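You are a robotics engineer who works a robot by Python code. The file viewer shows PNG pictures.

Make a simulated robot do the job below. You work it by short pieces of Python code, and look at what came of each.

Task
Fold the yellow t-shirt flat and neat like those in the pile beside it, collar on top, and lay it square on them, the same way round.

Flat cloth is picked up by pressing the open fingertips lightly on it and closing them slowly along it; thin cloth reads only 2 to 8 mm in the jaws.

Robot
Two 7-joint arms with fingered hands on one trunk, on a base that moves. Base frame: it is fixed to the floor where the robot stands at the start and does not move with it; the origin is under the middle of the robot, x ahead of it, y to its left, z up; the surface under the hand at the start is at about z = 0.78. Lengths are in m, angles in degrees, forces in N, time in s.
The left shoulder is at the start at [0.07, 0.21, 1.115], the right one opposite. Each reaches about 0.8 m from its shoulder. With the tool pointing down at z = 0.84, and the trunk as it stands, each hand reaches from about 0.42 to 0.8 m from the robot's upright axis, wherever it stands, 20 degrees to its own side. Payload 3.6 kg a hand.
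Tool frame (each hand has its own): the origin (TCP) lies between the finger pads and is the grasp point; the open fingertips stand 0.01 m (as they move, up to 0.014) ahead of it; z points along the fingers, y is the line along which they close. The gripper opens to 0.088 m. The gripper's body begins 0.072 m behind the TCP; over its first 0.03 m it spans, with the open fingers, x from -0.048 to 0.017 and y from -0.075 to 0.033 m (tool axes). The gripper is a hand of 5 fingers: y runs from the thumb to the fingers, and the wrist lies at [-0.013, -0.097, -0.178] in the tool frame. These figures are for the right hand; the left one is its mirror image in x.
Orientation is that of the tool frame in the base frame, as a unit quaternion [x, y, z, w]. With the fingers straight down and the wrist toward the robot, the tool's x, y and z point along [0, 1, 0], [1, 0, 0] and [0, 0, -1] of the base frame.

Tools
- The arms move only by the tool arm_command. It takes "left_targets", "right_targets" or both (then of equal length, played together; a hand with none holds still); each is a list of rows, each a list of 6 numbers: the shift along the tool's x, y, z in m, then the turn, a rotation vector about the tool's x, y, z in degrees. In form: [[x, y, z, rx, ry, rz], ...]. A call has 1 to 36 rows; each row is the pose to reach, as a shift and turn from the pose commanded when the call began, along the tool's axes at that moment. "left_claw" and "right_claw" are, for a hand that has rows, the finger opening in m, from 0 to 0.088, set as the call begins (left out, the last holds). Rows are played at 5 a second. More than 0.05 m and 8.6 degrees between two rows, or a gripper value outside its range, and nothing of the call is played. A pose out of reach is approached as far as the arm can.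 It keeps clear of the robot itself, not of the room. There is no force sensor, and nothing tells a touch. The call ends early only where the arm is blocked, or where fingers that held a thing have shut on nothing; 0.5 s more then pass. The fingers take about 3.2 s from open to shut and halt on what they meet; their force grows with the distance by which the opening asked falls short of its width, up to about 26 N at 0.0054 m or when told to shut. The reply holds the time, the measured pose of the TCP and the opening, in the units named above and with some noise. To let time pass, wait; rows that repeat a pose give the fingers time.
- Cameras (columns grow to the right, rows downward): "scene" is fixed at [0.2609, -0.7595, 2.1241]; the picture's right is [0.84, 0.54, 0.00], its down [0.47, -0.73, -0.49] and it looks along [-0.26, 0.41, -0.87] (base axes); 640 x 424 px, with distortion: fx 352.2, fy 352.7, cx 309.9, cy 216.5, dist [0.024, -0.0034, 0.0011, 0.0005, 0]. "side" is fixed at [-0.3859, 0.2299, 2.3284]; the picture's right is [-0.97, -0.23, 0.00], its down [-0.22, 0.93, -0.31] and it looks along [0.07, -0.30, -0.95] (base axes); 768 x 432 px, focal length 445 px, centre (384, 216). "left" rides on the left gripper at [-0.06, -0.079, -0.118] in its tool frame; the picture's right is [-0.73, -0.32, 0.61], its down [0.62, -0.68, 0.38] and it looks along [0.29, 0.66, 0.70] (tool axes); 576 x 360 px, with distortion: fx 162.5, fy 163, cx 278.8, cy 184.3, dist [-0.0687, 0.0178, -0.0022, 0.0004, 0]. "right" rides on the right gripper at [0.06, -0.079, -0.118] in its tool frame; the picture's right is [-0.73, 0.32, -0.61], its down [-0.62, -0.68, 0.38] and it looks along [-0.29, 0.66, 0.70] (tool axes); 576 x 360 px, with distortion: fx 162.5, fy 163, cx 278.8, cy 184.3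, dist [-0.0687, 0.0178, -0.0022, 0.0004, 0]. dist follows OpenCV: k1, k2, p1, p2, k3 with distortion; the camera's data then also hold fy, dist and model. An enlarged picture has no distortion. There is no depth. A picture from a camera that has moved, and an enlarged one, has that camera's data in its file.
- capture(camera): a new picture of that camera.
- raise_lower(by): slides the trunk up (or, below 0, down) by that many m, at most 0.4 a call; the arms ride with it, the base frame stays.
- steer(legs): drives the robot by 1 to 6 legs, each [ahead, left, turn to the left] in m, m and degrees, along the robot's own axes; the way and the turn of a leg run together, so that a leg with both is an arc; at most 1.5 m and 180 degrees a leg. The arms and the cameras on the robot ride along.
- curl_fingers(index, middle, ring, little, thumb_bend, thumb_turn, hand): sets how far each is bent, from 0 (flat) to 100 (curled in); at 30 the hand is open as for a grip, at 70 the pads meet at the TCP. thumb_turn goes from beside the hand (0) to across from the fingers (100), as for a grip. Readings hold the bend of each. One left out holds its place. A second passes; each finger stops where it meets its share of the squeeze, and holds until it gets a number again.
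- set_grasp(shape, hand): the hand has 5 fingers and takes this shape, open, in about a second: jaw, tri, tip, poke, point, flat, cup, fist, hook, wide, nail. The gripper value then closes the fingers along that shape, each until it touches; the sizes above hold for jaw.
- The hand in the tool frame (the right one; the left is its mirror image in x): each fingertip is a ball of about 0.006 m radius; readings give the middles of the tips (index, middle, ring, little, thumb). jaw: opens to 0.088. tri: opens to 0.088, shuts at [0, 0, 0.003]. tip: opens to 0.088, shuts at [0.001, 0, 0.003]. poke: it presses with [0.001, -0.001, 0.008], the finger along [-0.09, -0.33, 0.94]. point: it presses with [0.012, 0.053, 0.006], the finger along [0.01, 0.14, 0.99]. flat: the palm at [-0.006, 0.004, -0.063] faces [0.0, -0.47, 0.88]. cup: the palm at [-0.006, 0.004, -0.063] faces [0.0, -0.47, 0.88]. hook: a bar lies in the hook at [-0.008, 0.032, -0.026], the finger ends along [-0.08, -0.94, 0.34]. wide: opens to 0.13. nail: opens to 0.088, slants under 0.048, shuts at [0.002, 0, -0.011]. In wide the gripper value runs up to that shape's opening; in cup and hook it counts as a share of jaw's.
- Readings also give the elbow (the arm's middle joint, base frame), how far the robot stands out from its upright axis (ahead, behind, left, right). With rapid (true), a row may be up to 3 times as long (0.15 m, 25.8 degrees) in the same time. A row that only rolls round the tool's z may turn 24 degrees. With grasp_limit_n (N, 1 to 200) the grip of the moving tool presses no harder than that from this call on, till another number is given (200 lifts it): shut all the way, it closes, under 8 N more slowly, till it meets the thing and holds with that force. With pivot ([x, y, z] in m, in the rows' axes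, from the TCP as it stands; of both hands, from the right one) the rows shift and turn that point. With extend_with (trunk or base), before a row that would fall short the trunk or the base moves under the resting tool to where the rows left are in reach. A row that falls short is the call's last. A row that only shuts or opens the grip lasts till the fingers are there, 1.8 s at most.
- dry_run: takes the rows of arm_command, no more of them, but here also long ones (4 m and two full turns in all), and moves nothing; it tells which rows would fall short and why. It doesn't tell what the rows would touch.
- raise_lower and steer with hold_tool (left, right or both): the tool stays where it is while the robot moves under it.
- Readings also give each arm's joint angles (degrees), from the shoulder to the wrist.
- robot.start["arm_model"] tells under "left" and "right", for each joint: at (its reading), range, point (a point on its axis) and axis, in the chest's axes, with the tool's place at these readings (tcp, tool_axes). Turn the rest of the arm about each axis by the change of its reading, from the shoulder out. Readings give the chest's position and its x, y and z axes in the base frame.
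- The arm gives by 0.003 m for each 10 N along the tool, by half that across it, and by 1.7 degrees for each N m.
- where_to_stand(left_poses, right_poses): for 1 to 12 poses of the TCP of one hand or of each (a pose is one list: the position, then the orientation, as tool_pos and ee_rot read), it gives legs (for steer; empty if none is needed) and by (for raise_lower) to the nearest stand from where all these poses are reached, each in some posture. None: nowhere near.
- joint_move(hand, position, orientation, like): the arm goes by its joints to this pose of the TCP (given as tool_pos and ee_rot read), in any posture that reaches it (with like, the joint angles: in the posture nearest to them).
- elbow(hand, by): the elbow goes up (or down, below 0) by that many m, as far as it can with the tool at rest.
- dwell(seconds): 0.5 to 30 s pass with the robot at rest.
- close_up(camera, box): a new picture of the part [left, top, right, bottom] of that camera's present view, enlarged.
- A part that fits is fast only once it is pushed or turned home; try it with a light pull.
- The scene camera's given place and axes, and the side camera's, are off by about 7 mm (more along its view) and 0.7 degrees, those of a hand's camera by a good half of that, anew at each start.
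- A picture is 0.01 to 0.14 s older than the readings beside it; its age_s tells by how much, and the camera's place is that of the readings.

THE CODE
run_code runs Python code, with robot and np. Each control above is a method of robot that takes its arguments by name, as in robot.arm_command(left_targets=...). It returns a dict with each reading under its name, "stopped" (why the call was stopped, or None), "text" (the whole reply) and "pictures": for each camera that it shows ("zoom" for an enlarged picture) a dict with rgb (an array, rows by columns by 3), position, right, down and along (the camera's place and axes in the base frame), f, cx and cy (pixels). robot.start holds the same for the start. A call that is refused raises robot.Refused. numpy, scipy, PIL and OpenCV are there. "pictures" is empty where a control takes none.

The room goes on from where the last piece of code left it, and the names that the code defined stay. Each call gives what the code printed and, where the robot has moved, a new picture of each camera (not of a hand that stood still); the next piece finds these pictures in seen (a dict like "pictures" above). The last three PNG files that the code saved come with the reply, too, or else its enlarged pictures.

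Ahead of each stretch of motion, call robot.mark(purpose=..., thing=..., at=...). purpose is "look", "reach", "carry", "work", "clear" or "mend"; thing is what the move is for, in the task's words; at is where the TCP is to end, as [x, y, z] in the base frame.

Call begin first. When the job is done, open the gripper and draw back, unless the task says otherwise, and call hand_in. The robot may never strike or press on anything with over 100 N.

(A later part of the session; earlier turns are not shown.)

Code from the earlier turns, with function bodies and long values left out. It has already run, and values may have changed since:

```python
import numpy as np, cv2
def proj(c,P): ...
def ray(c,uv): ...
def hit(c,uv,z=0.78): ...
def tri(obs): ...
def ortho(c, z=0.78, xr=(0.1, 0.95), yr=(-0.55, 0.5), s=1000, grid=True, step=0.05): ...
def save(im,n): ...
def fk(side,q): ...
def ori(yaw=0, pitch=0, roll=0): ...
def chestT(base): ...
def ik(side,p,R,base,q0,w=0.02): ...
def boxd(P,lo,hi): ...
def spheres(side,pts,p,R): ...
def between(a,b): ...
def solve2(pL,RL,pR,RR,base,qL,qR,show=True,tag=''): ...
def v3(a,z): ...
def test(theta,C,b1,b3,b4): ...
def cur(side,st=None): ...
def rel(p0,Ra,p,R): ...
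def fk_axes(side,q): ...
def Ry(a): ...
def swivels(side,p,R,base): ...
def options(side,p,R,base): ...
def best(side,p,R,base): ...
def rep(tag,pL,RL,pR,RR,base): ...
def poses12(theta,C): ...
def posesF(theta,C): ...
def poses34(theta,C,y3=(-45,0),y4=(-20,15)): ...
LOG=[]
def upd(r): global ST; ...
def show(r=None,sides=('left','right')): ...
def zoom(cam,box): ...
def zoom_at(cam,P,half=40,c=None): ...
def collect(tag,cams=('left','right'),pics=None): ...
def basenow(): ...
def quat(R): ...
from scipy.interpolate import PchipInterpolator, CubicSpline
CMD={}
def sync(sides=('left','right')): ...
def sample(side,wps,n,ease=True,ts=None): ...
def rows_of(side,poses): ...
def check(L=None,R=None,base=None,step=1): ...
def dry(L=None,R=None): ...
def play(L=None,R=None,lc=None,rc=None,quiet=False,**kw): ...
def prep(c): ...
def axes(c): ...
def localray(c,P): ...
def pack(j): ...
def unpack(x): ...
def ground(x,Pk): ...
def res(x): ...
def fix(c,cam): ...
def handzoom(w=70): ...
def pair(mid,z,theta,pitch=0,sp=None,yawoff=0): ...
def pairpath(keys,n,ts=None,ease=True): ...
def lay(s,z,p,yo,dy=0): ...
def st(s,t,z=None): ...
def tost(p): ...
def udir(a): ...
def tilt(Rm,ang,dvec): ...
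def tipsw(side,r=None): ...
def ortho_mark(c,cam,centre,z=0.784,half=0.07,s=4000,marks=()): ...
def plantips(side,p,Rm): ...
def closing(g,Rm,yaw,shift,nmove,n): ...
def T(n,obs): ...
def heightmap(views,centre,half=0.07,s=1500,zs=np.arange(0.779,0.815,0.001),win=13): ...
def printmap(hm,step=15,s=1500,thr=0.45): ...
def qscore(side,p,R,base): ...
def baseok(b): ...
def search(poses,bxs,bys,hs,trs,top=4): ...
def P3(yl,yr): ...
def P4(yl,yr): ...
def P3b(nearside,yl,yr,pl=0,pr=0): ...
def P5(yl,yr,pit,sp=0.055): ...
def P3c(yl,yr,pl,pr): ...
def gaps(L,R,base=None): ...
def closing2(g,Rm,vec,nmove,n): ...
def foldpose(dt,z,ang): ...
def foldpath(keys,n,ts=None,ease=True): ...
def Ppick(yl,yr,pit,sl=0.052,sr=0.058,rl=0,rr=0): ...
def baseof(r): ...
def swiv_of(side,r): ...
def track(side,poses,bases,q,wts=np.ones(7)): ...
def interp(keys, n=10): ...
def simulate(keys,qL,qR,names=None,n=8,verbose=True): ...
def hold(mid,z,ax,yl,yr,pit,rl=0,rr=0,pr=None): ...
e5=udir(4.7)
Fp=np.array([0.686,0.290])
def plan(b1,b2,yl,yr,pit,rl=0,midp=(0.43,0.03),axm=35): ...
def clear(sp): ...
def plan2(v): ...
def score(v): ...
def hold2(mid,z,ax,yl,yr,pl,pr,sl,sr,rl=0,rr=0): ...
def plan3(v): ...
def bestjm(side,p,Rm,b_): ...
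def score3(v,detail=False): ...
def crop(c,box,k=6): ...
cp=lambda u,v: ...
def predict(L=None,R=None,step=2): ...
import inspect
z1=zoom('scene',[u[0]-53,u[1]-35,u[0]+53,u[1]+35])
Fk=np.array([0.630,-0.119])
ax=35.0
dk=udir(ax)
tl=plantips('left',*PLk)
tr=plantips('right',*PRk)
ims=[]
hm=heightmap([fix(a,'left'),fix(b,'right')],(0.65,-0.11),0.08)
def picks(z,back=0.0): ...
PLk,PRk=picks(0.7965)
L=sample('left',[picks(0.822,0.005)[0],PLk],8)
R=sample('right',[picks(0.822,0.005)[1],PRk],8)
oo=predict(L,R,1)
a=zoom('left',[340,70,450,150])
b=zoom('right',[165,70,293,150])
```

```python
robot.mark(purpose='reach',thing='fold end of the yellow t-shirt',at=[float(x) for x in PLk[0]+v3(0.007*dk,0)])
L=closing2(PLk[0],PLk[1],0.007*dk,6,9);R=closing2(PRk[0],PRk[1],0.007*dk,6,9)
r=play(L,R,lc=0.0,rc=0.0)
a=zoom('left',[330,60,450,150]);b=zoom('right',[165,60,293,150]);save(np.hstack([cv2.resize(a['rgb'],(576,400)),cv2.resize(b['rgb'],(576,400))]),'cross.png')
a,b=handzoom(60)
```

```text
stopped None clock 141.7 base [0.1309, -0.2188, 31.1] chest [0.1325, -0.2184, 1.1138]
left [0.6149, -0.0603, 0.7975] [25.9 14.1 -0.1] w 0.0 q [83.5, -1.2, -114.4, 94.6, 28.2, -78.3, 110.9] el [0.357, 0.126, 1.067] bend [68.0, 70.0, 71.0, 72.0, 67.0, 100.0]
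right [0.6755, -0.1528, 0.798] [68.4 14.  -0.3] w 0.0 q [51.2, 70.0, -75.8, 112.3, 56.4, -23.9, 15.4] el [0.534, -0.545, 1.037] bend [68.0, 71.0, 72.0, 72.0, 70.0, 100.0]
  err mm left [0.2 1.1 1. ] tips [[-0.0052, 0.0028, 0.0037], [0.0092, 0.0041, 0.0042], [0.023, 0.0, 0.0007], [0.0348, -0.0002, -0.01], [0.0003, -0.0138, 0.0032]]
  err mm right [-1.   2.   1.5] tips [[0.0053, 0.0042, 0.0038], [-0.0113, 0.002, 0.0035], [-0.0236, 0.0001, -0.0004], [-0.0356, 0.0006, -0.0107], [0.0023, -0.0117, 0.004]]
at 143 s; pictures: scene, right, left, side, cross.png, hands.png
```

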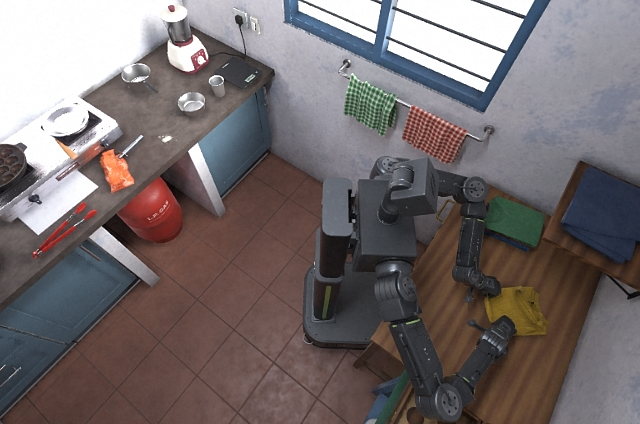

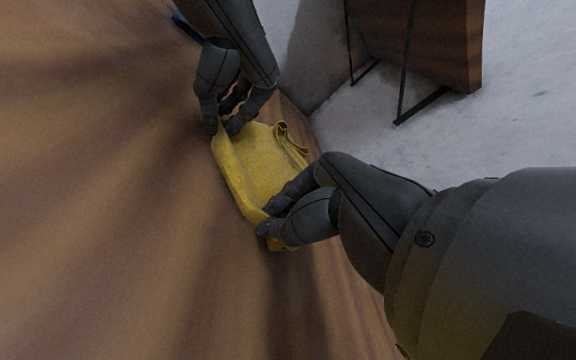

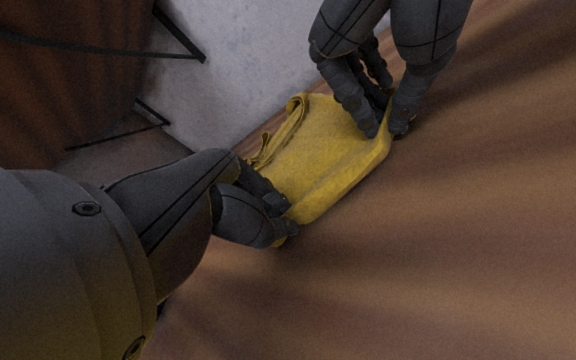

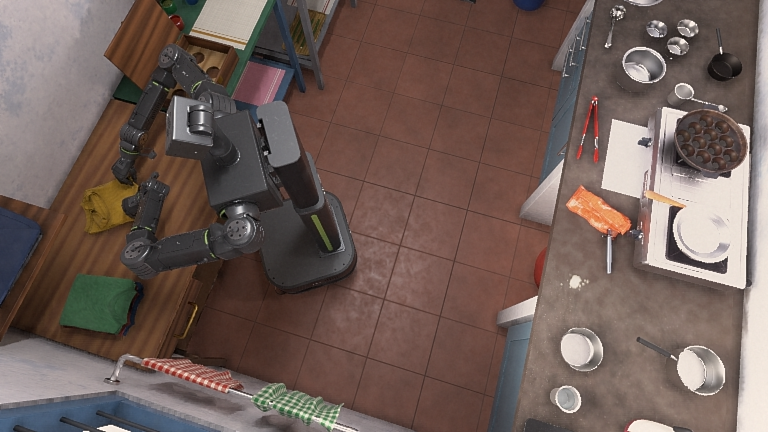

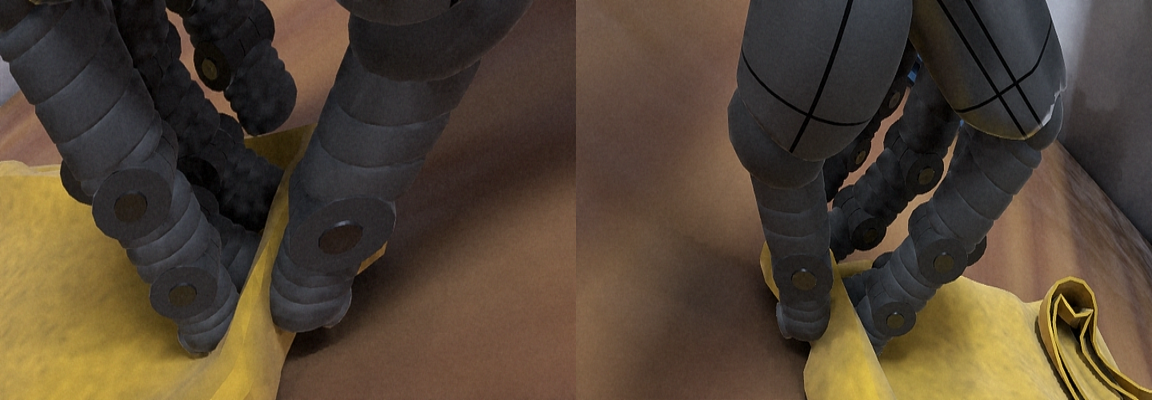

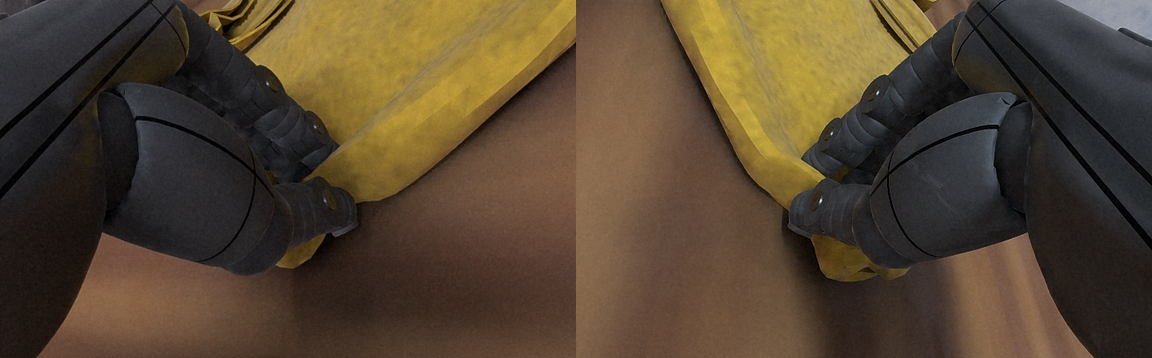

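```python
for i,r_ in enumerate(LOG):
    s_=''
    for sd_ in ('left','right'):
        if r_[sd_+'_gripper_width']<0.012:
            t=np.array(r_[sd_+'_fingertips']); s_+=' %s w%.4f gapI %.1f gapM %.1f z %.3f'%(sd_,r_[sd_+'_gripper_width'],(t[0,1]-t[4,1])*1000,(t[1,1]-t[4,1])*1000,r_[sd_+'_tool_pos'][2])
    if s_: print(i,r_['clock'],s_)
u=proj(fix(seen['scene'],'scene'),np.array([0.70,-0.07,0.79]))
z1=zoom('scene',[u[0]-53,u[1]-35,u[0]+53,u[1]+35]); save(z1['rgb'],'z1.png')
a=zoom('left',[270,180,330,255]);b=zoom('right',[230,180,290,255]);save(np.hstack([a['rgb'],b['rgb']]),'own.png')
a=zoom('left',[300,90,420,210]);b=zoom('right',[180,90,300,210]);save(np.hstack([a['rgb'],b['rgb']]),'cross.png')
```

```text
4 14.6  left w0.0000 gapI 13.9 gapM 13.5 z 0.792 right w0.0000 gapI 12.9 gapM 13.6 z 0.791
5 17.3  left w0.0000 gapI 12.6 gapM 12.2 z 0.886 right w0.0000 gapI 12.0 gapM 12.0 z 0.885
6 19.4  left w0.0000 gapI 12.6 gapM 12.0 z 0.956 right w0.0000 gapI 13.0 gapM 12.0 z 0.956
7 21.8  left w0.0000 gapI 12.9 gapM 12.0 z 1.076 right w0.0000 gapI 13.0 gapM 12.0 z 1.075
8 25.4  left w0.0000 gapI 12.9 gapM 12.0 z 1.129 right w0.0000 gapI 13.0 gapM 12.0 z 1.128
9 31.9  left w0.0000 gapI 12.8 gapM 11.9 z 0.896 right w0.0000 gapI 13.0 gapM 12.0 z 0.896
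10 35.8  left w0.0000 gapI 13.4 gapM 11.9 z 0.804 right w0.0000 gapI 13.0 gapM 12.0 z 0.803
14 46.4  left w0.0000 gapI 11.4 gapM 8.1 z 0.792 right w0.0000 gapI 8.5 gapM 6.3 z 0.791
15 51.1  left w0.0000 gapI 11.4 gapM 9.8 z 0.867 right w0.0000 gapI 5.0 gapM 2.9 z 0.821
16 56.2  left w0.0000 gapI 11.7 gapM 9.0 z 0.814 right w0.0000 gapI 5.0 gapM 2.9 z 0.805
18 62.7  left w0.0000 gapI 4.7 gapM 5.4 z 0.823 right w0.0000 gapI 4.4 gapM 2.2 z 0.826
19 67.2  left w0.0000 gapI -4.4 gapM -3.1 z 0.856 right w0.0000 gapI -5.0 gapM -10.7 z 0.856
23 80.6  left w0.0000 gapI 16.8 gapM 15.3 z 0.794 right w0.0027 gapI 17.7 gapM 18.0 z 0.793
24 85.4  left w0.0000 gapI 14.2 gapM 14.2 z 0.911 right w0.0000 gapI 15.6 gapM 13.4 z 0.910
25 88.4  left w0.0000 gapI 14.2 gapM 14.2 z 0.817 right w0.0000 gapI 15.6 gapM 13.4 z 0.815
27 95.3  left w0.0116 gapI 26.3 gapM 24.8 z 0.811
38 141.7  left w0.0000 gapI 16.6 gapM 17.9 z 0.797 right w0.0000 gapI 15.9 gapM 13.7 z 0.798
at 143 s; pictures: z1.png, own.png, cross.png
```

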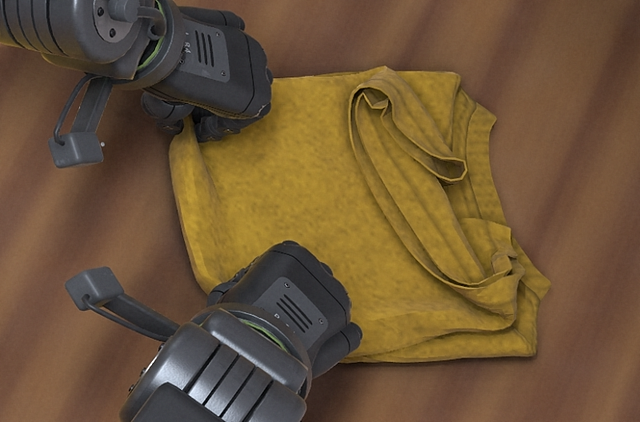

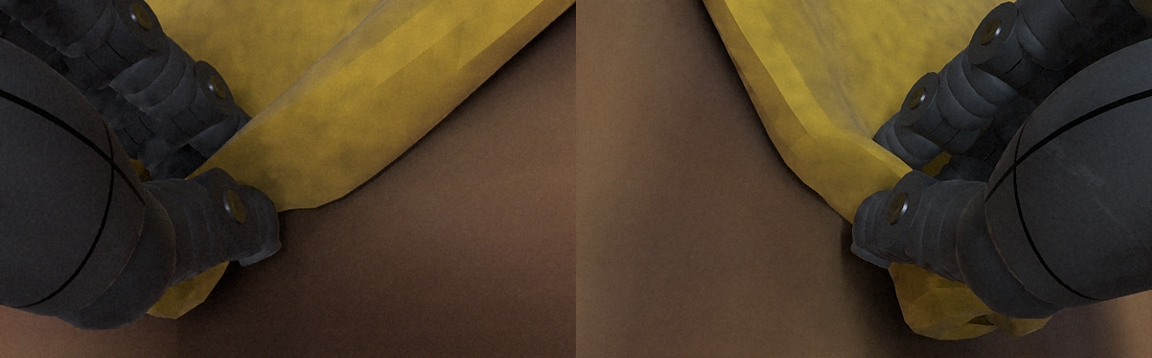

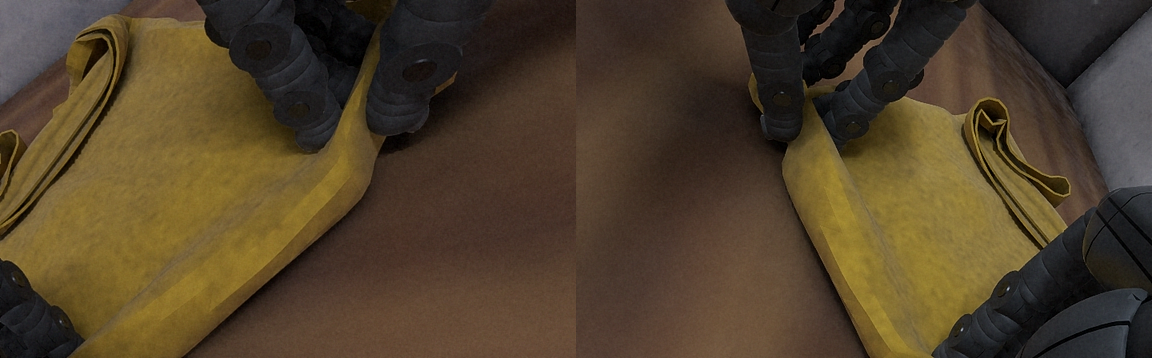

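```python
gL=CMD['left'][0].copy();gR=CMD['right'][0].copy();gm=(gL+gR)[:2]/2;print(gm,np.linalg.norm(gL-gR),np.degrees(np.arctan2(*(gL-gR)[[1,0]]))-90)
SL=SR=0.056
def H(mid,z,ax,yl,yr,pl,pr,rl=0,rr=0): return hold2(mid,z,ax,yl,yr,pl,pr,SL,SR,rl,rr)
W=[H(gm+0.004*dk,0.87,33.5,-8,35,13,13),H(gm+[-0.012,0.012],0.95,31,-6,37,13,13),H((0.57,-0.02),1.015,25,-4,39,16,17),H((0.52,0.04),1.04,20,-2,40,18,20)]
n=18
L=sample('left',[w[0] for w in W],n);R=sample('right',[w[1] for w in W],n)
oo=predict(L,R,1);dry(L,R)
print([np.round(o['q']).astype(int).tolist() for o in oo['left'][2::3] if o]);print([np.round(o['q']).astype(int).tolist() for o in oo['right'][2::3] if o])
print(np.round([np.linalg.norm(l[0]-r_[0])*1000 for l,r_ in zip(L,R)],1))
print([j['range'] for j in robot.start['arm_model']['left']['joints']] if 'joints' in robot.start['arm_model']['left'] else robot.start['arm_model']['left'])
```

```text
[ 0.6456 -0.1081] 0.11204017136723782 33.465658500299256
left 103/j3/s160 103/j2/s154 103/j2/s149 103/j1/s145 103/j0/s138 105/j0/s118 107/j0/s98 108/j0/s83 109/j0/s69 109/j0/s55 108/j1/s46 108/j2/s46 107/j3/s52 106/j5/s61 106/j6/s72 105/j7/s83 104/j9/s92 103/j10/s99
right 93/j32/l74 92/j31/l73 91/j29/l72 90/j28/l72 88/j27/l72 87/j25/l74 85/j22/l77 84/j20/l80 82/j18/l78 81/j16/l70 80/j14/l60 78/j12/l50 77/j11/l41 77/j10/l36 76/j9/l36 76/j7/l40 76/j5/l47 76/j2/l55
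gap [33, 33, 33, 34, 33, 33, 33, 33, 33, 33, 34, 35, 36, 37, 38, 39, 40, 41]
DRY: every row is in reach
[[88, 0, -110, 97, 34, -79, 107], [96, 3, -106, 102, 42, -81, 104], [105, 9, -103, 110, 50, -81, 102], [110, 23, -102, 121, 50, -79, 98], [113, 36, -102, 129, 51, -75, 91], [115, 45, -102, 133, 51, -71, 86]]
[[57, 72, -75, 115, 65, -30, 11], [64, 74, -71, 119, 72, -39, 12], [70, 72, -66, 126, 71, -49, 22], [75, 62, -65, 132, 61, -60, 40], [78, 51, -65, 135, 53, -71, 53], [81, 42, -67, 135, 47, -79, 61]]
[112.1 112.  112.  111.9 111.8 111.4 111.  110.6 109.5 108.7 108.3 108.5
 109.1 109.6 110.2 110.8 111.4 112. ]
{'at': [131.35, 39.68, -114.62, 103.74, 87.94, -68.0, 63.77], 'range': [[-66.0, 170.0], [-23.0, 147.0], [-147.0, 147.0], [2.0, 144.0], [-164.0, 164.0], [-81.0, 81.0], [-172.0, 172.0]], 'point': [[0.0673, 0.1428, 0.0003], [0.0673, 0.2107, 0.0002], [0.1204, 0.2695, 0.0471], [0.2649, 0.3863, 0.1587], [0.3377, 0.322, 0.1689], [0.4473, 0.1574, 0.1589], [0.4805, 0.1574, 0.1151]], 'axis': [[0.0, -1.0, 0.0004], [-0.6624, 0.0003, 0.7491], [-0.5766, -0.6386, -0.5096], [0.403, 0.3203, -0.8573], [-0.5534, 0.8314, 0.0505], [-0.714, -0.4423, -0.5428], [-0.6051, -0.0004, 0.7962]], 'slides': [False, False, False, False, False, False, False], 'tcp': [0.5449, 0.1448, -0.0185], 'tool_axes': [[-0.0005, 1.0, 0.0002], [1.0, 0.0005, 0.0041], [0.0041, 0.0002, -1.0]]}
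at 143 s; pictures: scene, side
```

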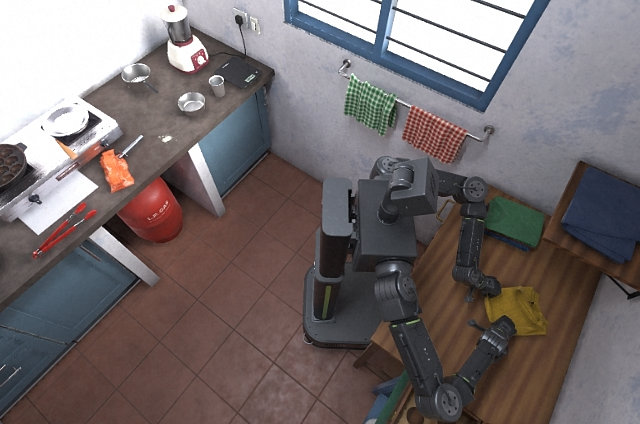

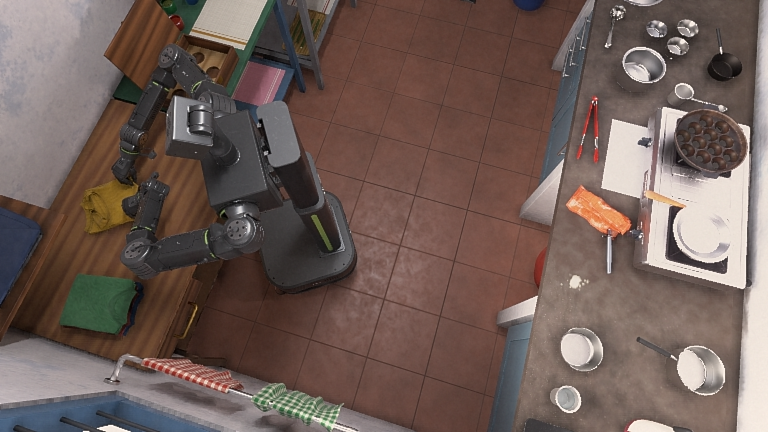

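```python
PAR=np.array([gm[0],gm[1],0.7965,33.47,-7.5,34.5,14,14,0,0,0.0])  # x,y,z,ax,yl,yr,pl,pr,rl,rr,dz(left-right)
def HP(p):
    l,r_=H(p[:2],*p[2:10]); l=(l[0]+[0,0,p[10]/2],l[1]); r_=(r_[0]-[0,0,p[10]/2],r_[1]); return l,r_
def path2(wps,n,ease=True,p0=None):
    A=np.array([PAR if p0 is None else p0]+[list(w)+[0]*(11-len(w)) for w in wps],float)
    seg=np.linalg.norm(np.diff(A[:,:3],axis=0),axis=1)+np.radians(np.abs(np.diff(A[:,3:10],axis=0)).max(1))*0.1+1e-6
    ts=np.concatenate([[0],np.cumsum(seg)]);ts/=ts[-1]
    u=np.arange(1,n+1)/n
    if ease: u=0.5*u+0.5*(3*u*u-2*u**3)
    P=PchipInterpolator(ts,A)(np.clip(u,0,1)); o=[HP(p) for p in P]
    return [x[0] for x in o],[x[1] for x in o],A[-1]
l,r_=HP(PAR);print(l[0]-gL,r_[0]-gR)
L,R,pe=path2([(gm[0]+0.004,gm[1]+0.003,0.85,33.5,-8,35,13,13),(gm[0]+0.002,gm[1]+0.004,0.905,32.5,-7,36,13,13)],8)
predict(L,R,1)
robot.mark(purpose='carry',thing='folded yellow t-shirt',at=[0.66,0.345,0.86])
r=play(L,R);PAR=pe
u=proj(fix(robot.capture(camera='scene')['pictures']['scene'],'scene'),np.array([0.70,-0.07,0.83]))
z1=zoom('scene',[u[0]-53,u[1]-35,u[0]+53,u[1]+35]); save(z1['rgb'],'z1.png')
a=zoom('left',[250,70,430,270]);b=zoom('right',[150,70,330,270]);save(np.hstack([a['rgb'],b['rgb']]),'cross.png')
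```

```text
[ 0. -0.  0.] [-0.  0.  0.]
left 103/j3/s160 103/j3/s155 103/j2/s150 103/j2/s146 103/j1/s143 103/j0/s137 104/j0/s127 105/j0/s120
right 93/j32/l75 92/j31/l74 91/j30/l73 90/j29/l72 89/j28/l72 88/j27/l72 88/j26/l72 87/j26/l72
gap [33, 33, 33, 34, 34, 34, 34, 34]
stopped None clock 145.1 base [0.1309, -0.2188, 31.1] chest [0.1332, -0.2184, 1.113]
left [0.6169, -0.0555, 0.9049] [25.5 12.9 -0.2] w 0.0 q [105.6, -0.8, -114.5, 102.1, 48.5, -73.8, 112.0] el [0.352, 0.126, 1.184] bend [69.0, 70.0, 72.0, 72.0, 67.0, 100.0]
right [0.6765, -0.1496, 0.9052] [68.8 13.3 -0.1] w 0.0 q [63.4, 74.0, -70.6, 119.6, 71.9, -38.2, 11.1] el [0.535, -0.555, 1.072] bend [68.0, 71.0, 72.0, 72.0, 68.0, 100.0]
  err mm left [-0.6  1.4 -0.1] tips [[-0.0057, 0.0037, 0.0039], [0.0067, 0.0036, 0.0037], [0.023, -0.0008, 0.0008], [0.0348, -0.0002, -0.01], [-0.0017, -0.0113, 0.0029]]
  err mm right [-1.2  1.7  0.2] tips [[0.006, 0.0035, 0.0044], [-0.0101, 0.0026, 0.005], [-0.0233, -0.0013, 0.001], [-0.0356, 0.0006, -0.0107], [0.0008, -0.0116, 0.0043]]
at 145 s; pictures: scene, right, left, side, z1.png, cross.png
```

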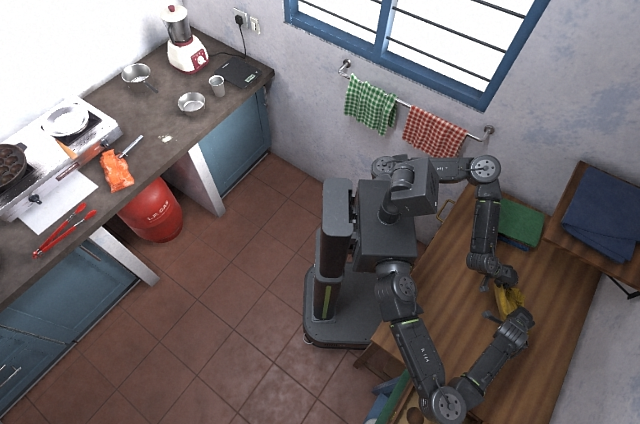

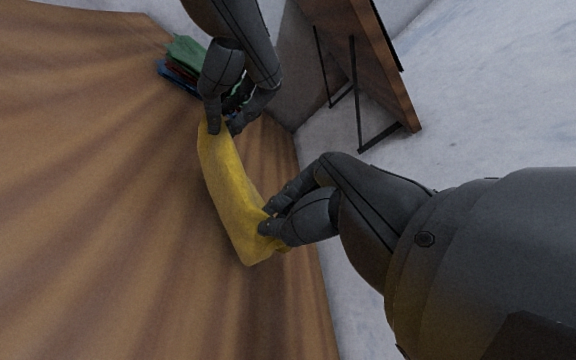

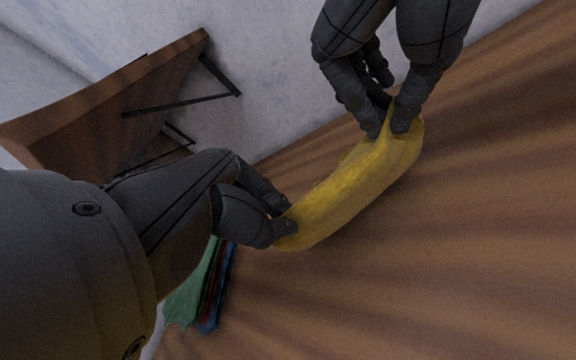

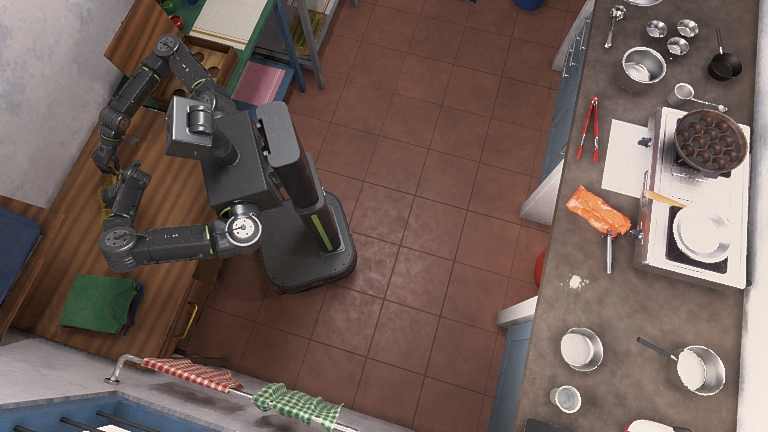

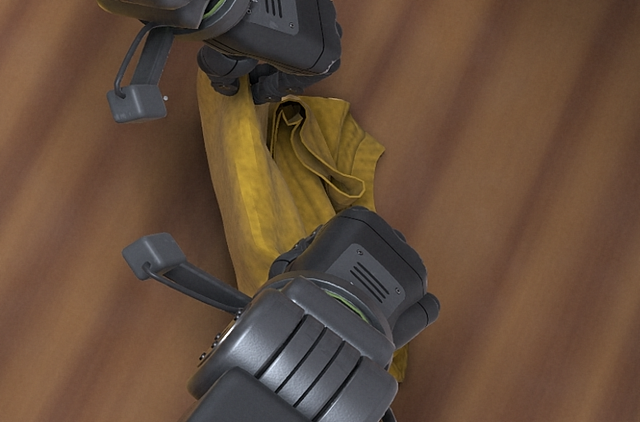

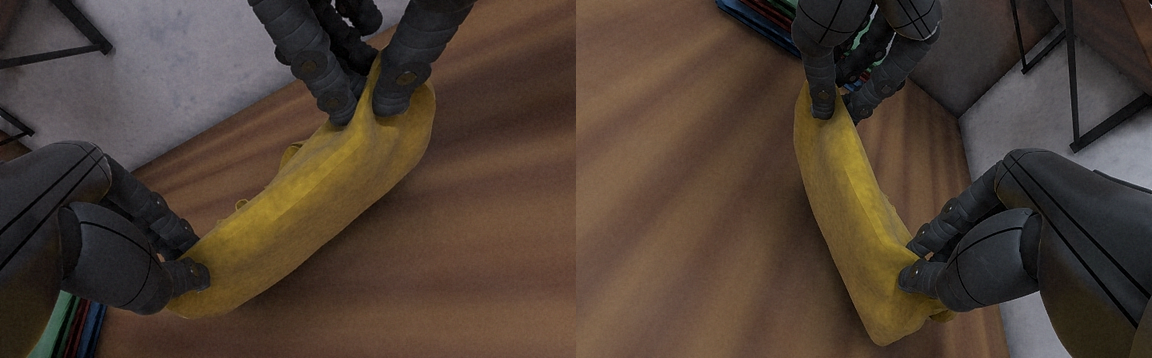

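```python
L,R,pe=path2([(gm[0]-0.012,gm[1]+0.012,0.96,31,-6,37,13,14),(0.575,-0.03,1.02,25,-4,39,16,17),(0.53,0.025,1.04,20,-2,40,18,20)],14)
predict(L,R,1)
r=play(L,R);PAR=pe
robot.dwell(seconds=0.5) if False else None
u=proj(fix(robot.capture(camera='scene')['pictures']['scene'],'scene'),np.array([0.53,0.025,0.93]))
z1=zoom('scene',[u[0]-53,u[1]-35,u[0]+53,u[1]+35]); save(z1['rgb'],'z1.png')
a=zoom('left',[250,70,430,270]);b=zoom('right',[150,70,330,270]);save(np.hstack([a['rgb'],b['rgb']]),'cross.png')
```

```text
left 118/j7/s111 118/j7/s101 118/j6/s89 118/j6/s78 118/j6/s67 118/j6/s56 118/j7/s48 118/j8/s45 117/j9/s48 116/j10/s55 115/j11/s64 114/j13/s73 113/j13/s82 112/j12/s88
right 87/j24/l73 86/j23/l74 85/j22/l76 84/j20/l79 83/j19/l80 82/j16/l74 80/j14/l66 79/j13/l56 78/j11/l47 78/j10/l40 77/j9/l35 77/j8/l34 77/j7/l37 77/j5/l42
gap [34, 34, 35, 35, 36, 37, 38, 38, 39, 40, 40, 40, 41, 41]
stopped None clock 149.0 base [0.1309, -0.2188, 31.1] chest [0.1322, -0.217, 1.113]
left [0.5096, 0.08, 1.0397] [17.9 17.9  0.1] w 0.0 q [130.7, 37.3, -117.8, 132.5, 53.5, -62.2, 96.6] el [0.171, 0.246, 1.272] bend [68.0, 70.0, 72.0, 72.0, 67.0, 100.0]
right [0.547, -0.0256, 1.0402] [60.  20.  -0.1] w 0.0 q [86.5, 47.6, -71.9, 136.8, 49.7, -73.8, 62.9] el [0.6, -0.422, 1.108] bend [68.0, 70.0, 72.0, 72.0, 68.0, 100.0]
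  err mm left [-1.2  2.4 -0.3] tips [[-0.0057, 0.0037, 0.0039], [0.0075, 0.0047, 0.0035], [0.023, -0.0008, 0.0008], [0.0348, -0.0002, -0.01], [-0.0017, -0.0113, 0.0029]]
  err mm right [-2.2  2.   0.2] tips [[0.006, 0.0035, 0.0044], [-0.0101, 0.0026, 0.005], [-0.0233, -0.0013, 0.001], [-0.0356, 0.0006, -0.0107], [0.0012, -0.0109, 0.0029]]
at 149 s; pictures: scene, right, left, side, z1.png, cross.png
```

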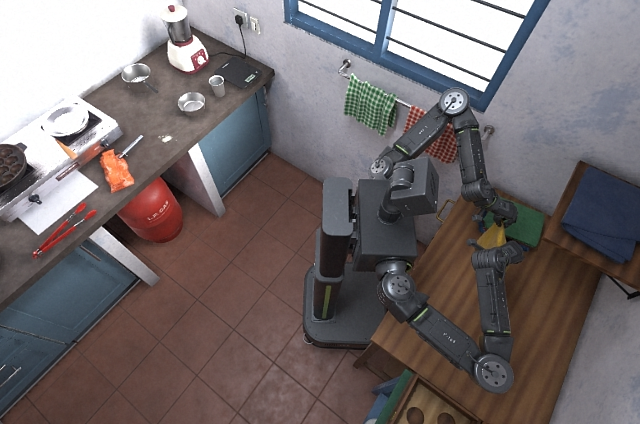

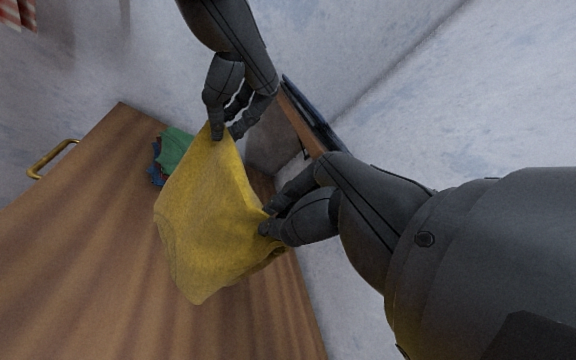

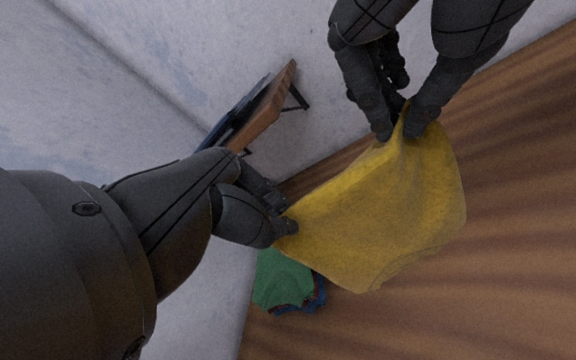

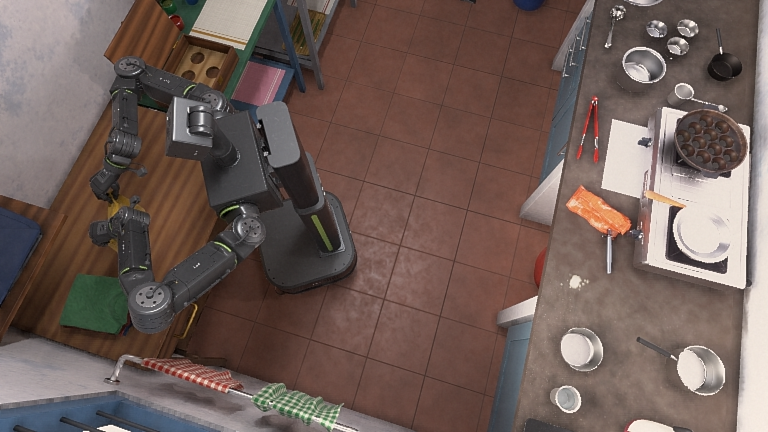

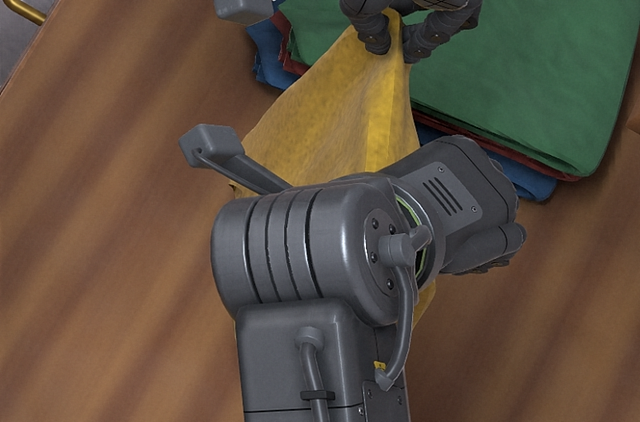

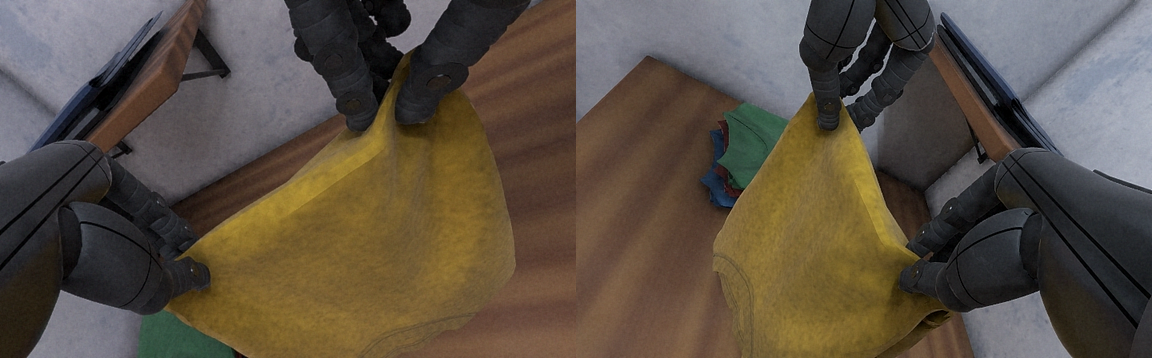

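```python
a=zoom('left',[250,110,490,320]);b=zoom('right',[120,110,330,320]);
save(np.hstack([a['rgb'],b['rgb']]),'cross.png')
a2=zoom('left',[330,200,480,310]);b2=zoom('right',[140,190,300,315]);save(np.hstack([a2['rgb'],b2['rgb']]),'low.png')
z1=zoom('scene',[455,205,545,285]);z2=zoom('side',[80,175,170,260]);save(np.hstack([cv2.resize(z1['rgb'],(600,int(600*z1['rgb'].shape[0]/z1['rgb'].shape[1])))[:390],cv2.resize(z2['rgb'],(700,int(700*z2['rgb'].shape[0]/z2['rgb'].shape[1])))[:390]]),'z1.png')
print(a['rgb'].shape,z1['rgb'].shape,z2['rgb'].shape)
```

```text
(358, 576, 3) (422, 640, 3) (432, 768, 3)
at 149 s; pictures: cross.png, low.png, z1.png
```

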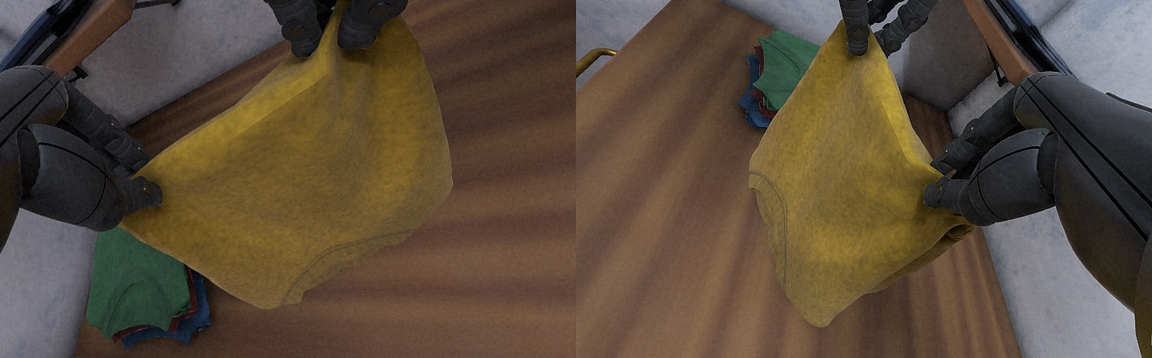

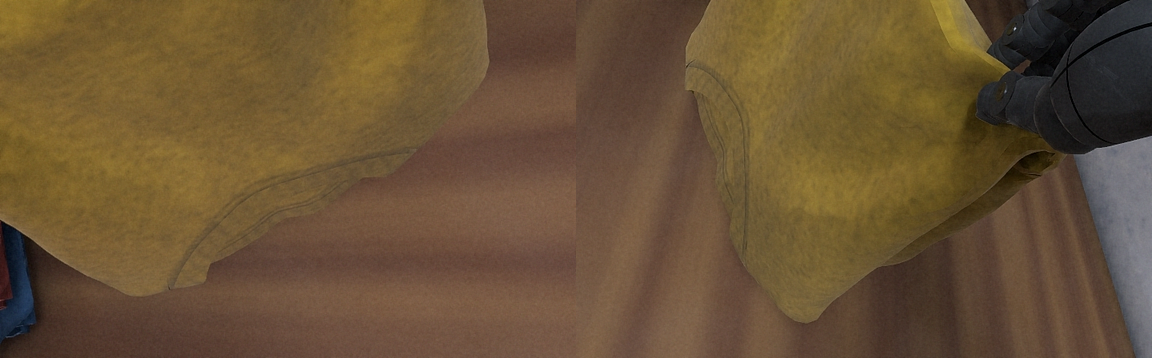

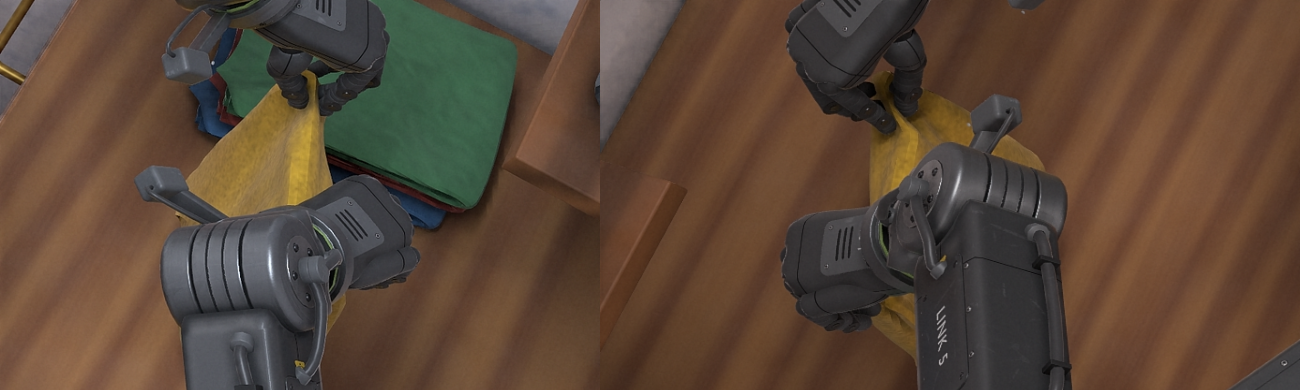

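```python
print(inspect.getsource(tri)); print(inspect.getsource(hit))
A2=fix(a2,'left');B2c=fix(b2,'right')
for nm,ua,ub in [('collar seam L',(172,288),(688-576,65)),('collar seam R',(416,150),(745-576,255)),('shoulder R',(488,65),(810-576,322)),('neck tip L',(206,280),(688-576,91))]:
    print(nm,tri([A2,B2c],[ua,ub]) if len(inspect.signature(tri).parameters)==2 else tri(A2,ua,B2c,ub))
```

```text
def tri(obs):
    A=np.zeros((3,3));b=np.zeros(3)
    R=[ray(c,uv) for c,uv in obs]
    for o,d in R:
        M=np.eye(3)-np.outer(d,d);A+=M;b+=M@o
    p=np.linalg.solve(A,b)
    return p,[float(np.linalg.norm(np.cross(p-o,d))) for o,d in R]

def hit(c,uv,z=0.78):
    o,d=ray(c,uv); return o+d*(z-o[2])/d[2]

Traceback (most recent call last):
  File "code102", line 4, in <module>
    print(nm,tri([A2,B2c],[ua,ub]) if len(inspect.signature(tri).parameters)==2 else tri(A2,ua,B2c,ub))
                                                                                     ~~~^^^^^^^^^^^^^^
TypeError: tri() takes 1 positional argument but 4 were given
at 149 s; pictures: none, as the robot has not moved
```

```python
mid=PAR[:2];d_=udir(PAR[3]);n_=udir(PAR[3]+90)
for nm,ua,ub in [('collar seam L',(172,288),(688-576,65)),('collar seam R',(416,150),(745-576,255)),('shoulder R',(488,65),(810-576,322)),('neck tip L',(206,280),(688-576,91)),('shoulder L',(135,296),(690-576,40))]:
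    p,e=tri([(A2,ua),(B2c,ub)]);print(nm,np.round(p,4),np.round(e,4),'along %.3f left %.3f down %.3f'%((p[:2]-mid)@d_,(p[:2]-mid)@n_,PAR[2]-p[2]))
```

```text
collar seam L [0.4931 0.0851 0.8335] [0.0013 0.0013] along -0.014 left 0.069 down 0.207
collar seam R [ 0.5359 -0.0256  0.8327] [0.0014 0.0014] along -0.012 left -0.050 down 0.207
shoulder R [ 0.5672 -0.0629  0.8332] [0.0048 0.0048] along 0.005 left -0.095 down 0.207
neck tip L [0.497  0.0711 0.827 ] [0.0015 0.0015] along -0.015 left 0.055 down 0.213
shoulder L [0.491  0.1035 0.8333] [0.0016 0.0016] along -0.010 left 0.087 down 0.207
at 149 s; pictures: none, as the robot has not moved
```

```python
def front(c,al=-0.01,s=2000,lr=(-0.13,0.13),dr=(-0.03,0.26),P=None):
    P=PAR if P is None else P
    mid=P[:2];d_=udir(P[3]);n_=udir(P[3]+90)
    W=int((lr[1]-lr[0])*s);Hh=int((dr[1]-dr[0])*s)
    Lf,Dn=np.meshgrid(lr[1]-np.arange(W)/s,dr[0]+np.arange(Hh)/s)
    X=np.stack([mid[0]+al*d_[0]+Lf*n_[0],mid[1]+al*d_[1]+Lf*n_[1],P[2]-Dn],-1)
    uv=np.nan_to_num(proj(c,X).astype(np.float32),nan=-10)
    im=cv2.remap(np.ascontiguousarray(c['rgb']),uv[...,0],uv[...,1],cv2.INTER_CUBIC);g=im.copy()
    for v in np.arange(-0.12,0.121,0.02): x=int((lr[1]-v)*s);cv2.line(g,(x,0),(x,Hh),(255,255,255),1)
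    for v in np.arange(-0.02,0.261,0.02): y=int((v-dr[0])*s);cv2.line(g,(0,y),(W,y),(255,255,255),1)
    im=cv2.addWeighted(g,0.25,im,0.75,0)
    for v in np.arange(-0.12,0.121,0.04): cv2.putText(im,'%.2f'%v,(int((lr[1]-v)*s)-14,12),0,0.4,(255,255,255),1)
    for v in np.arange(0,0.261,0.04): cv2.putText(im,'%.2f'%v,(2,int((v-dr[0])*s)-2),0,0.4,(255,255,255),1)
    return im
save(np.hstack([front(fix(a,'left')),front(fix(b,'right'))]),'front.png')
b3=zoom('right',[215,215,311,290]);save(cv2.resize(np.clip(b3['rgb'].astype(float)*1.6,0,255).astype(np.uint8),None,fx=1.6,fy=1.6),'edge.png')
```

```text
at 149 s; pictures: front.png, edge.png
```

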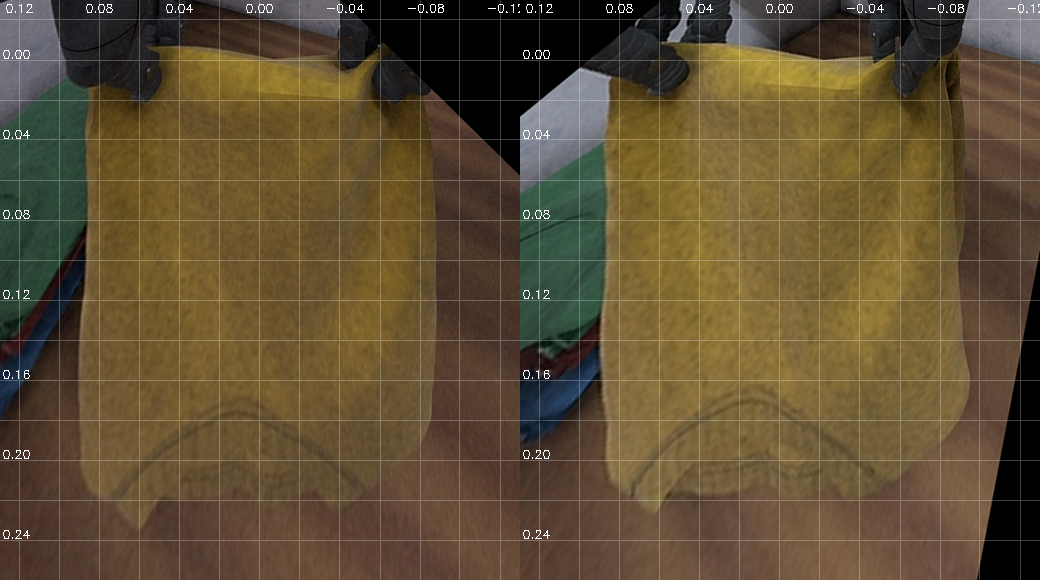

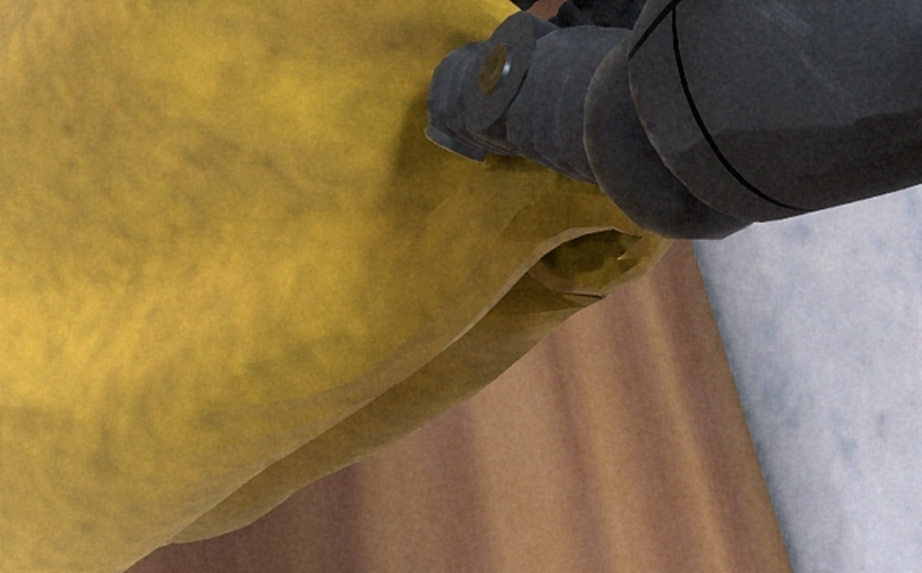

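```python
def PP(al,z,pl,pr,yl=1,yr=41,rl=3,rr=-6,lat=0.0,dz=0.0):
    m=Fp+al*e5+lat*np.array([-e5[1],e5[0]]); return (m[0],m[1],z,4.7,yl,yr,pl,pr,rl,rr,dz)
w1=[(0.49,0.11,1.068,13,-1,41,19,21,1,-2),(0.468,0.21,1.078,7,0,41,19,21,2,-5),PP(-0.222,1.078,19,21)]
w2=[PP(-0.205,1.062,21,23),PP(-0.155,1.025,28,29),PP(-0.10,0.975,33,33),PP(-0.045,0.915,27,27),PP(-0.002,0.862,17.5,17.5)]
L,R,pe=path2(w1,14); L2,R2,pe2=path2(w2,16,p0=pe)
oo=predict(L+L2,R+R2,1)
for s_ in ('left','right'): print([np.round(o['q']).astype(int).tolist() for o in oo[s_][1::4] if o])
dry(L+L2,R+R2)
```

```text
left 118/j12/s93 116/j11/s100 114/j11/s107 112/j11/s115 109/j12/s122 106/j14/w124 104/j16/r120 101/j19/r111 99/j21/r104 98/j21/r98 97/j21/r94 96/j21/r91 96/j21/r89 96/j21/w80 98/j21/w79 99/j20/w77 101/j20/r74 104/j19/r60 105/j21/r46 105/j25/r35 103/j33/r29 101/j38/r24 102/j40/r21 106/j36/r26 112/j29/r29 121/j20/r39 108/j36/r40 104/j41/r47 102/j45/w50 100/j43/w49
right 81/j6/l48 82/j3/l61 83/j0/s77 89/j0/s76 95/j0/s78 100/j0/s83 104/j0/s91 108/j0/s101 111/j0/s109 112/j0/s115 113/j0/s120 113/j1/s123 113/j1/s125 113/j2/s127 113/j2/s119 114/j4/s108 114/j5/s96 114/j7/s82 115/j9/s67 115/j11/s51 115/j13/s39 115/j16/s33 114/j19/s37 114/j19/s48 114/j19/s51 113/j18/s41 113/j17/s35 112/j16/s30 112/j14/s29 110/j12/s29
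gap [40, 40, 40, 39, 38, 36, 34, 33, 31, 29, 28, 26, 25, 24, 25, 26, 27, 28, 28, 29, 30, 30, 30, 29, 28, 26, 25, 23, 22, 20]
[[132, 43, -119, 133, 54, -59, 91], [137, 59, -124, 130, 62, -48, 66], [138, 69, -126, 118, 80, -41, 32], [135, 71, -126, 106, 93, -39, 11], [126, 65, -128, 103, 81, -22, 22], [98, 58, -109, 92, 46, -13, 48], [100, 37, -127, 69, 59, -3, 49], [82, 27, -100, 45, 105, -22, -16]]
[[88, 42, -73, 135, 48, -78, 66], [108, 24, -89, 124, 50, -81, 84], [115, 3, -95, 103, 55, -81, 90], [114, -10, -96, 83, 56, -79, 85], [110, -7, -103, 86, 45, -74, 91], [102, -4, -112, 81, 29, -65, 98], [93, -5, -115, 63, 34, -51, 89], [86, -11, -113, 40, 50, -40, 67]]
DRY: every row is in reach
at 149 s; pictures: scene, side
```

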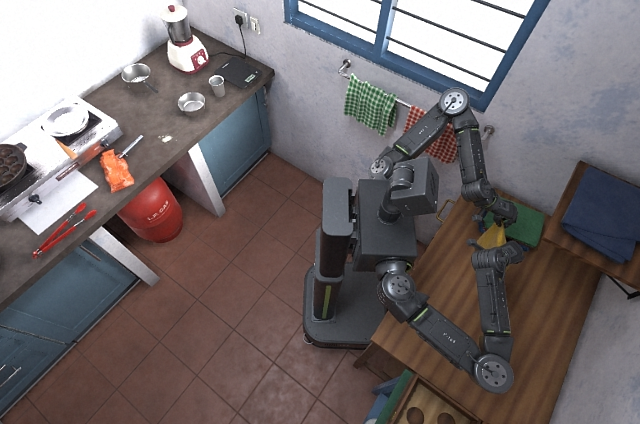

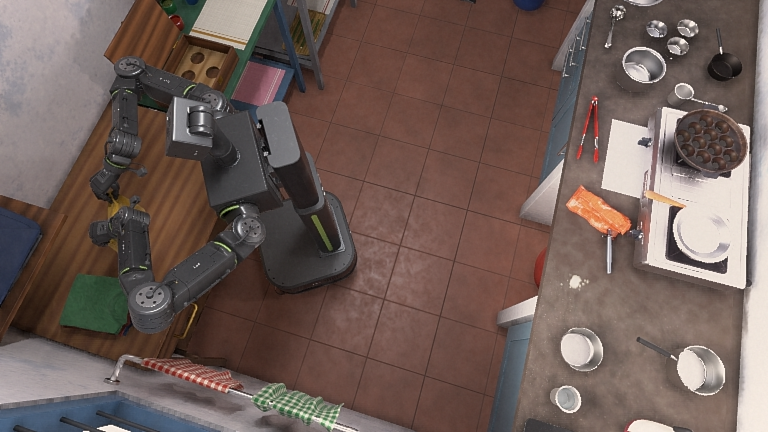

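```python
robot.mark(purpose='carry',thing='folded yellow t-shirt',at=[0.68,0.345,0.86])
r=play(L,R);PAR=pe
a=zoom('left',[250,110,490,340]);b=zoom('right',[110,110,330,330]);
save(np.hstack([a['rgb'],b['rgb']]),'cross.png')
u=proj(fix(robot.capture(camera='scene')['pictures']['scene'],'scene'),np.array([0.50,0.27,0.93]))
z1=zoom('scene',[u[0]-60,u[1]-40,u[0]+60,u[1]+40]); save(z1['rgb'],'z1.png')
u=proj(fix(robot.capture(camera='side')['pictures']['side'],'side'),np.array([0.50,0.27,0.93]))
z2=zoom('side',[u[0]-80,u[1]-45,u[0]+80,u[1]+45]); save(z2['rgb'],'z2.png')
```

```text
stopped None clock 153.5 base [0.1309, -0.2188, 31.1] chest [0.1311, -0.2151, 1.1131]
left [0.4598, 0.3295, 1.0775] [ 5.6 19.5  2.9] w 0.0 q [131.3, 72.0, -120.4, 106.9, 91.5, -40.0, 11.6] el [0.018, 0.292, 1.18] bend [68.0, 70.0, 72.0, 72.0, 67.0, 100.0]
right [0.4675, 0.2178, 1.0775] [45.8 21.  -6. ] w 0.0 q [118.7, -10.7, -99.9, 84.1, 60.4, -76.0, 87.8] el [0.479, -0.154, 1.251] bend [68.0, 70.0, 72.0, 72.0, 69.0, 100.0]
  err mm left [-0.4  1.9 -0.5] tips [[-0.0048, 0.0041, 0.0045], [0.0064, 0.0035, 0.0036], [0.023, -0.0008, 0.0008], [0.0348, -0.0002, -0.01], [-0.0017, -0.0103, 0.0032]]
  err mm right [-1.8  1.8 -0.5] tips [[0.006, 0.0035, 0.0044], [-0.0101, 0.0026, 0.005], [-0.0233, -0.0013, 0.001], [-0.0356, 0.0006, -0.0107], [0.0002, -0.0112, 0.0023]]
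at 154 s; pictures: scene, right, left, side, cross.png, z1.png, z2.png
```

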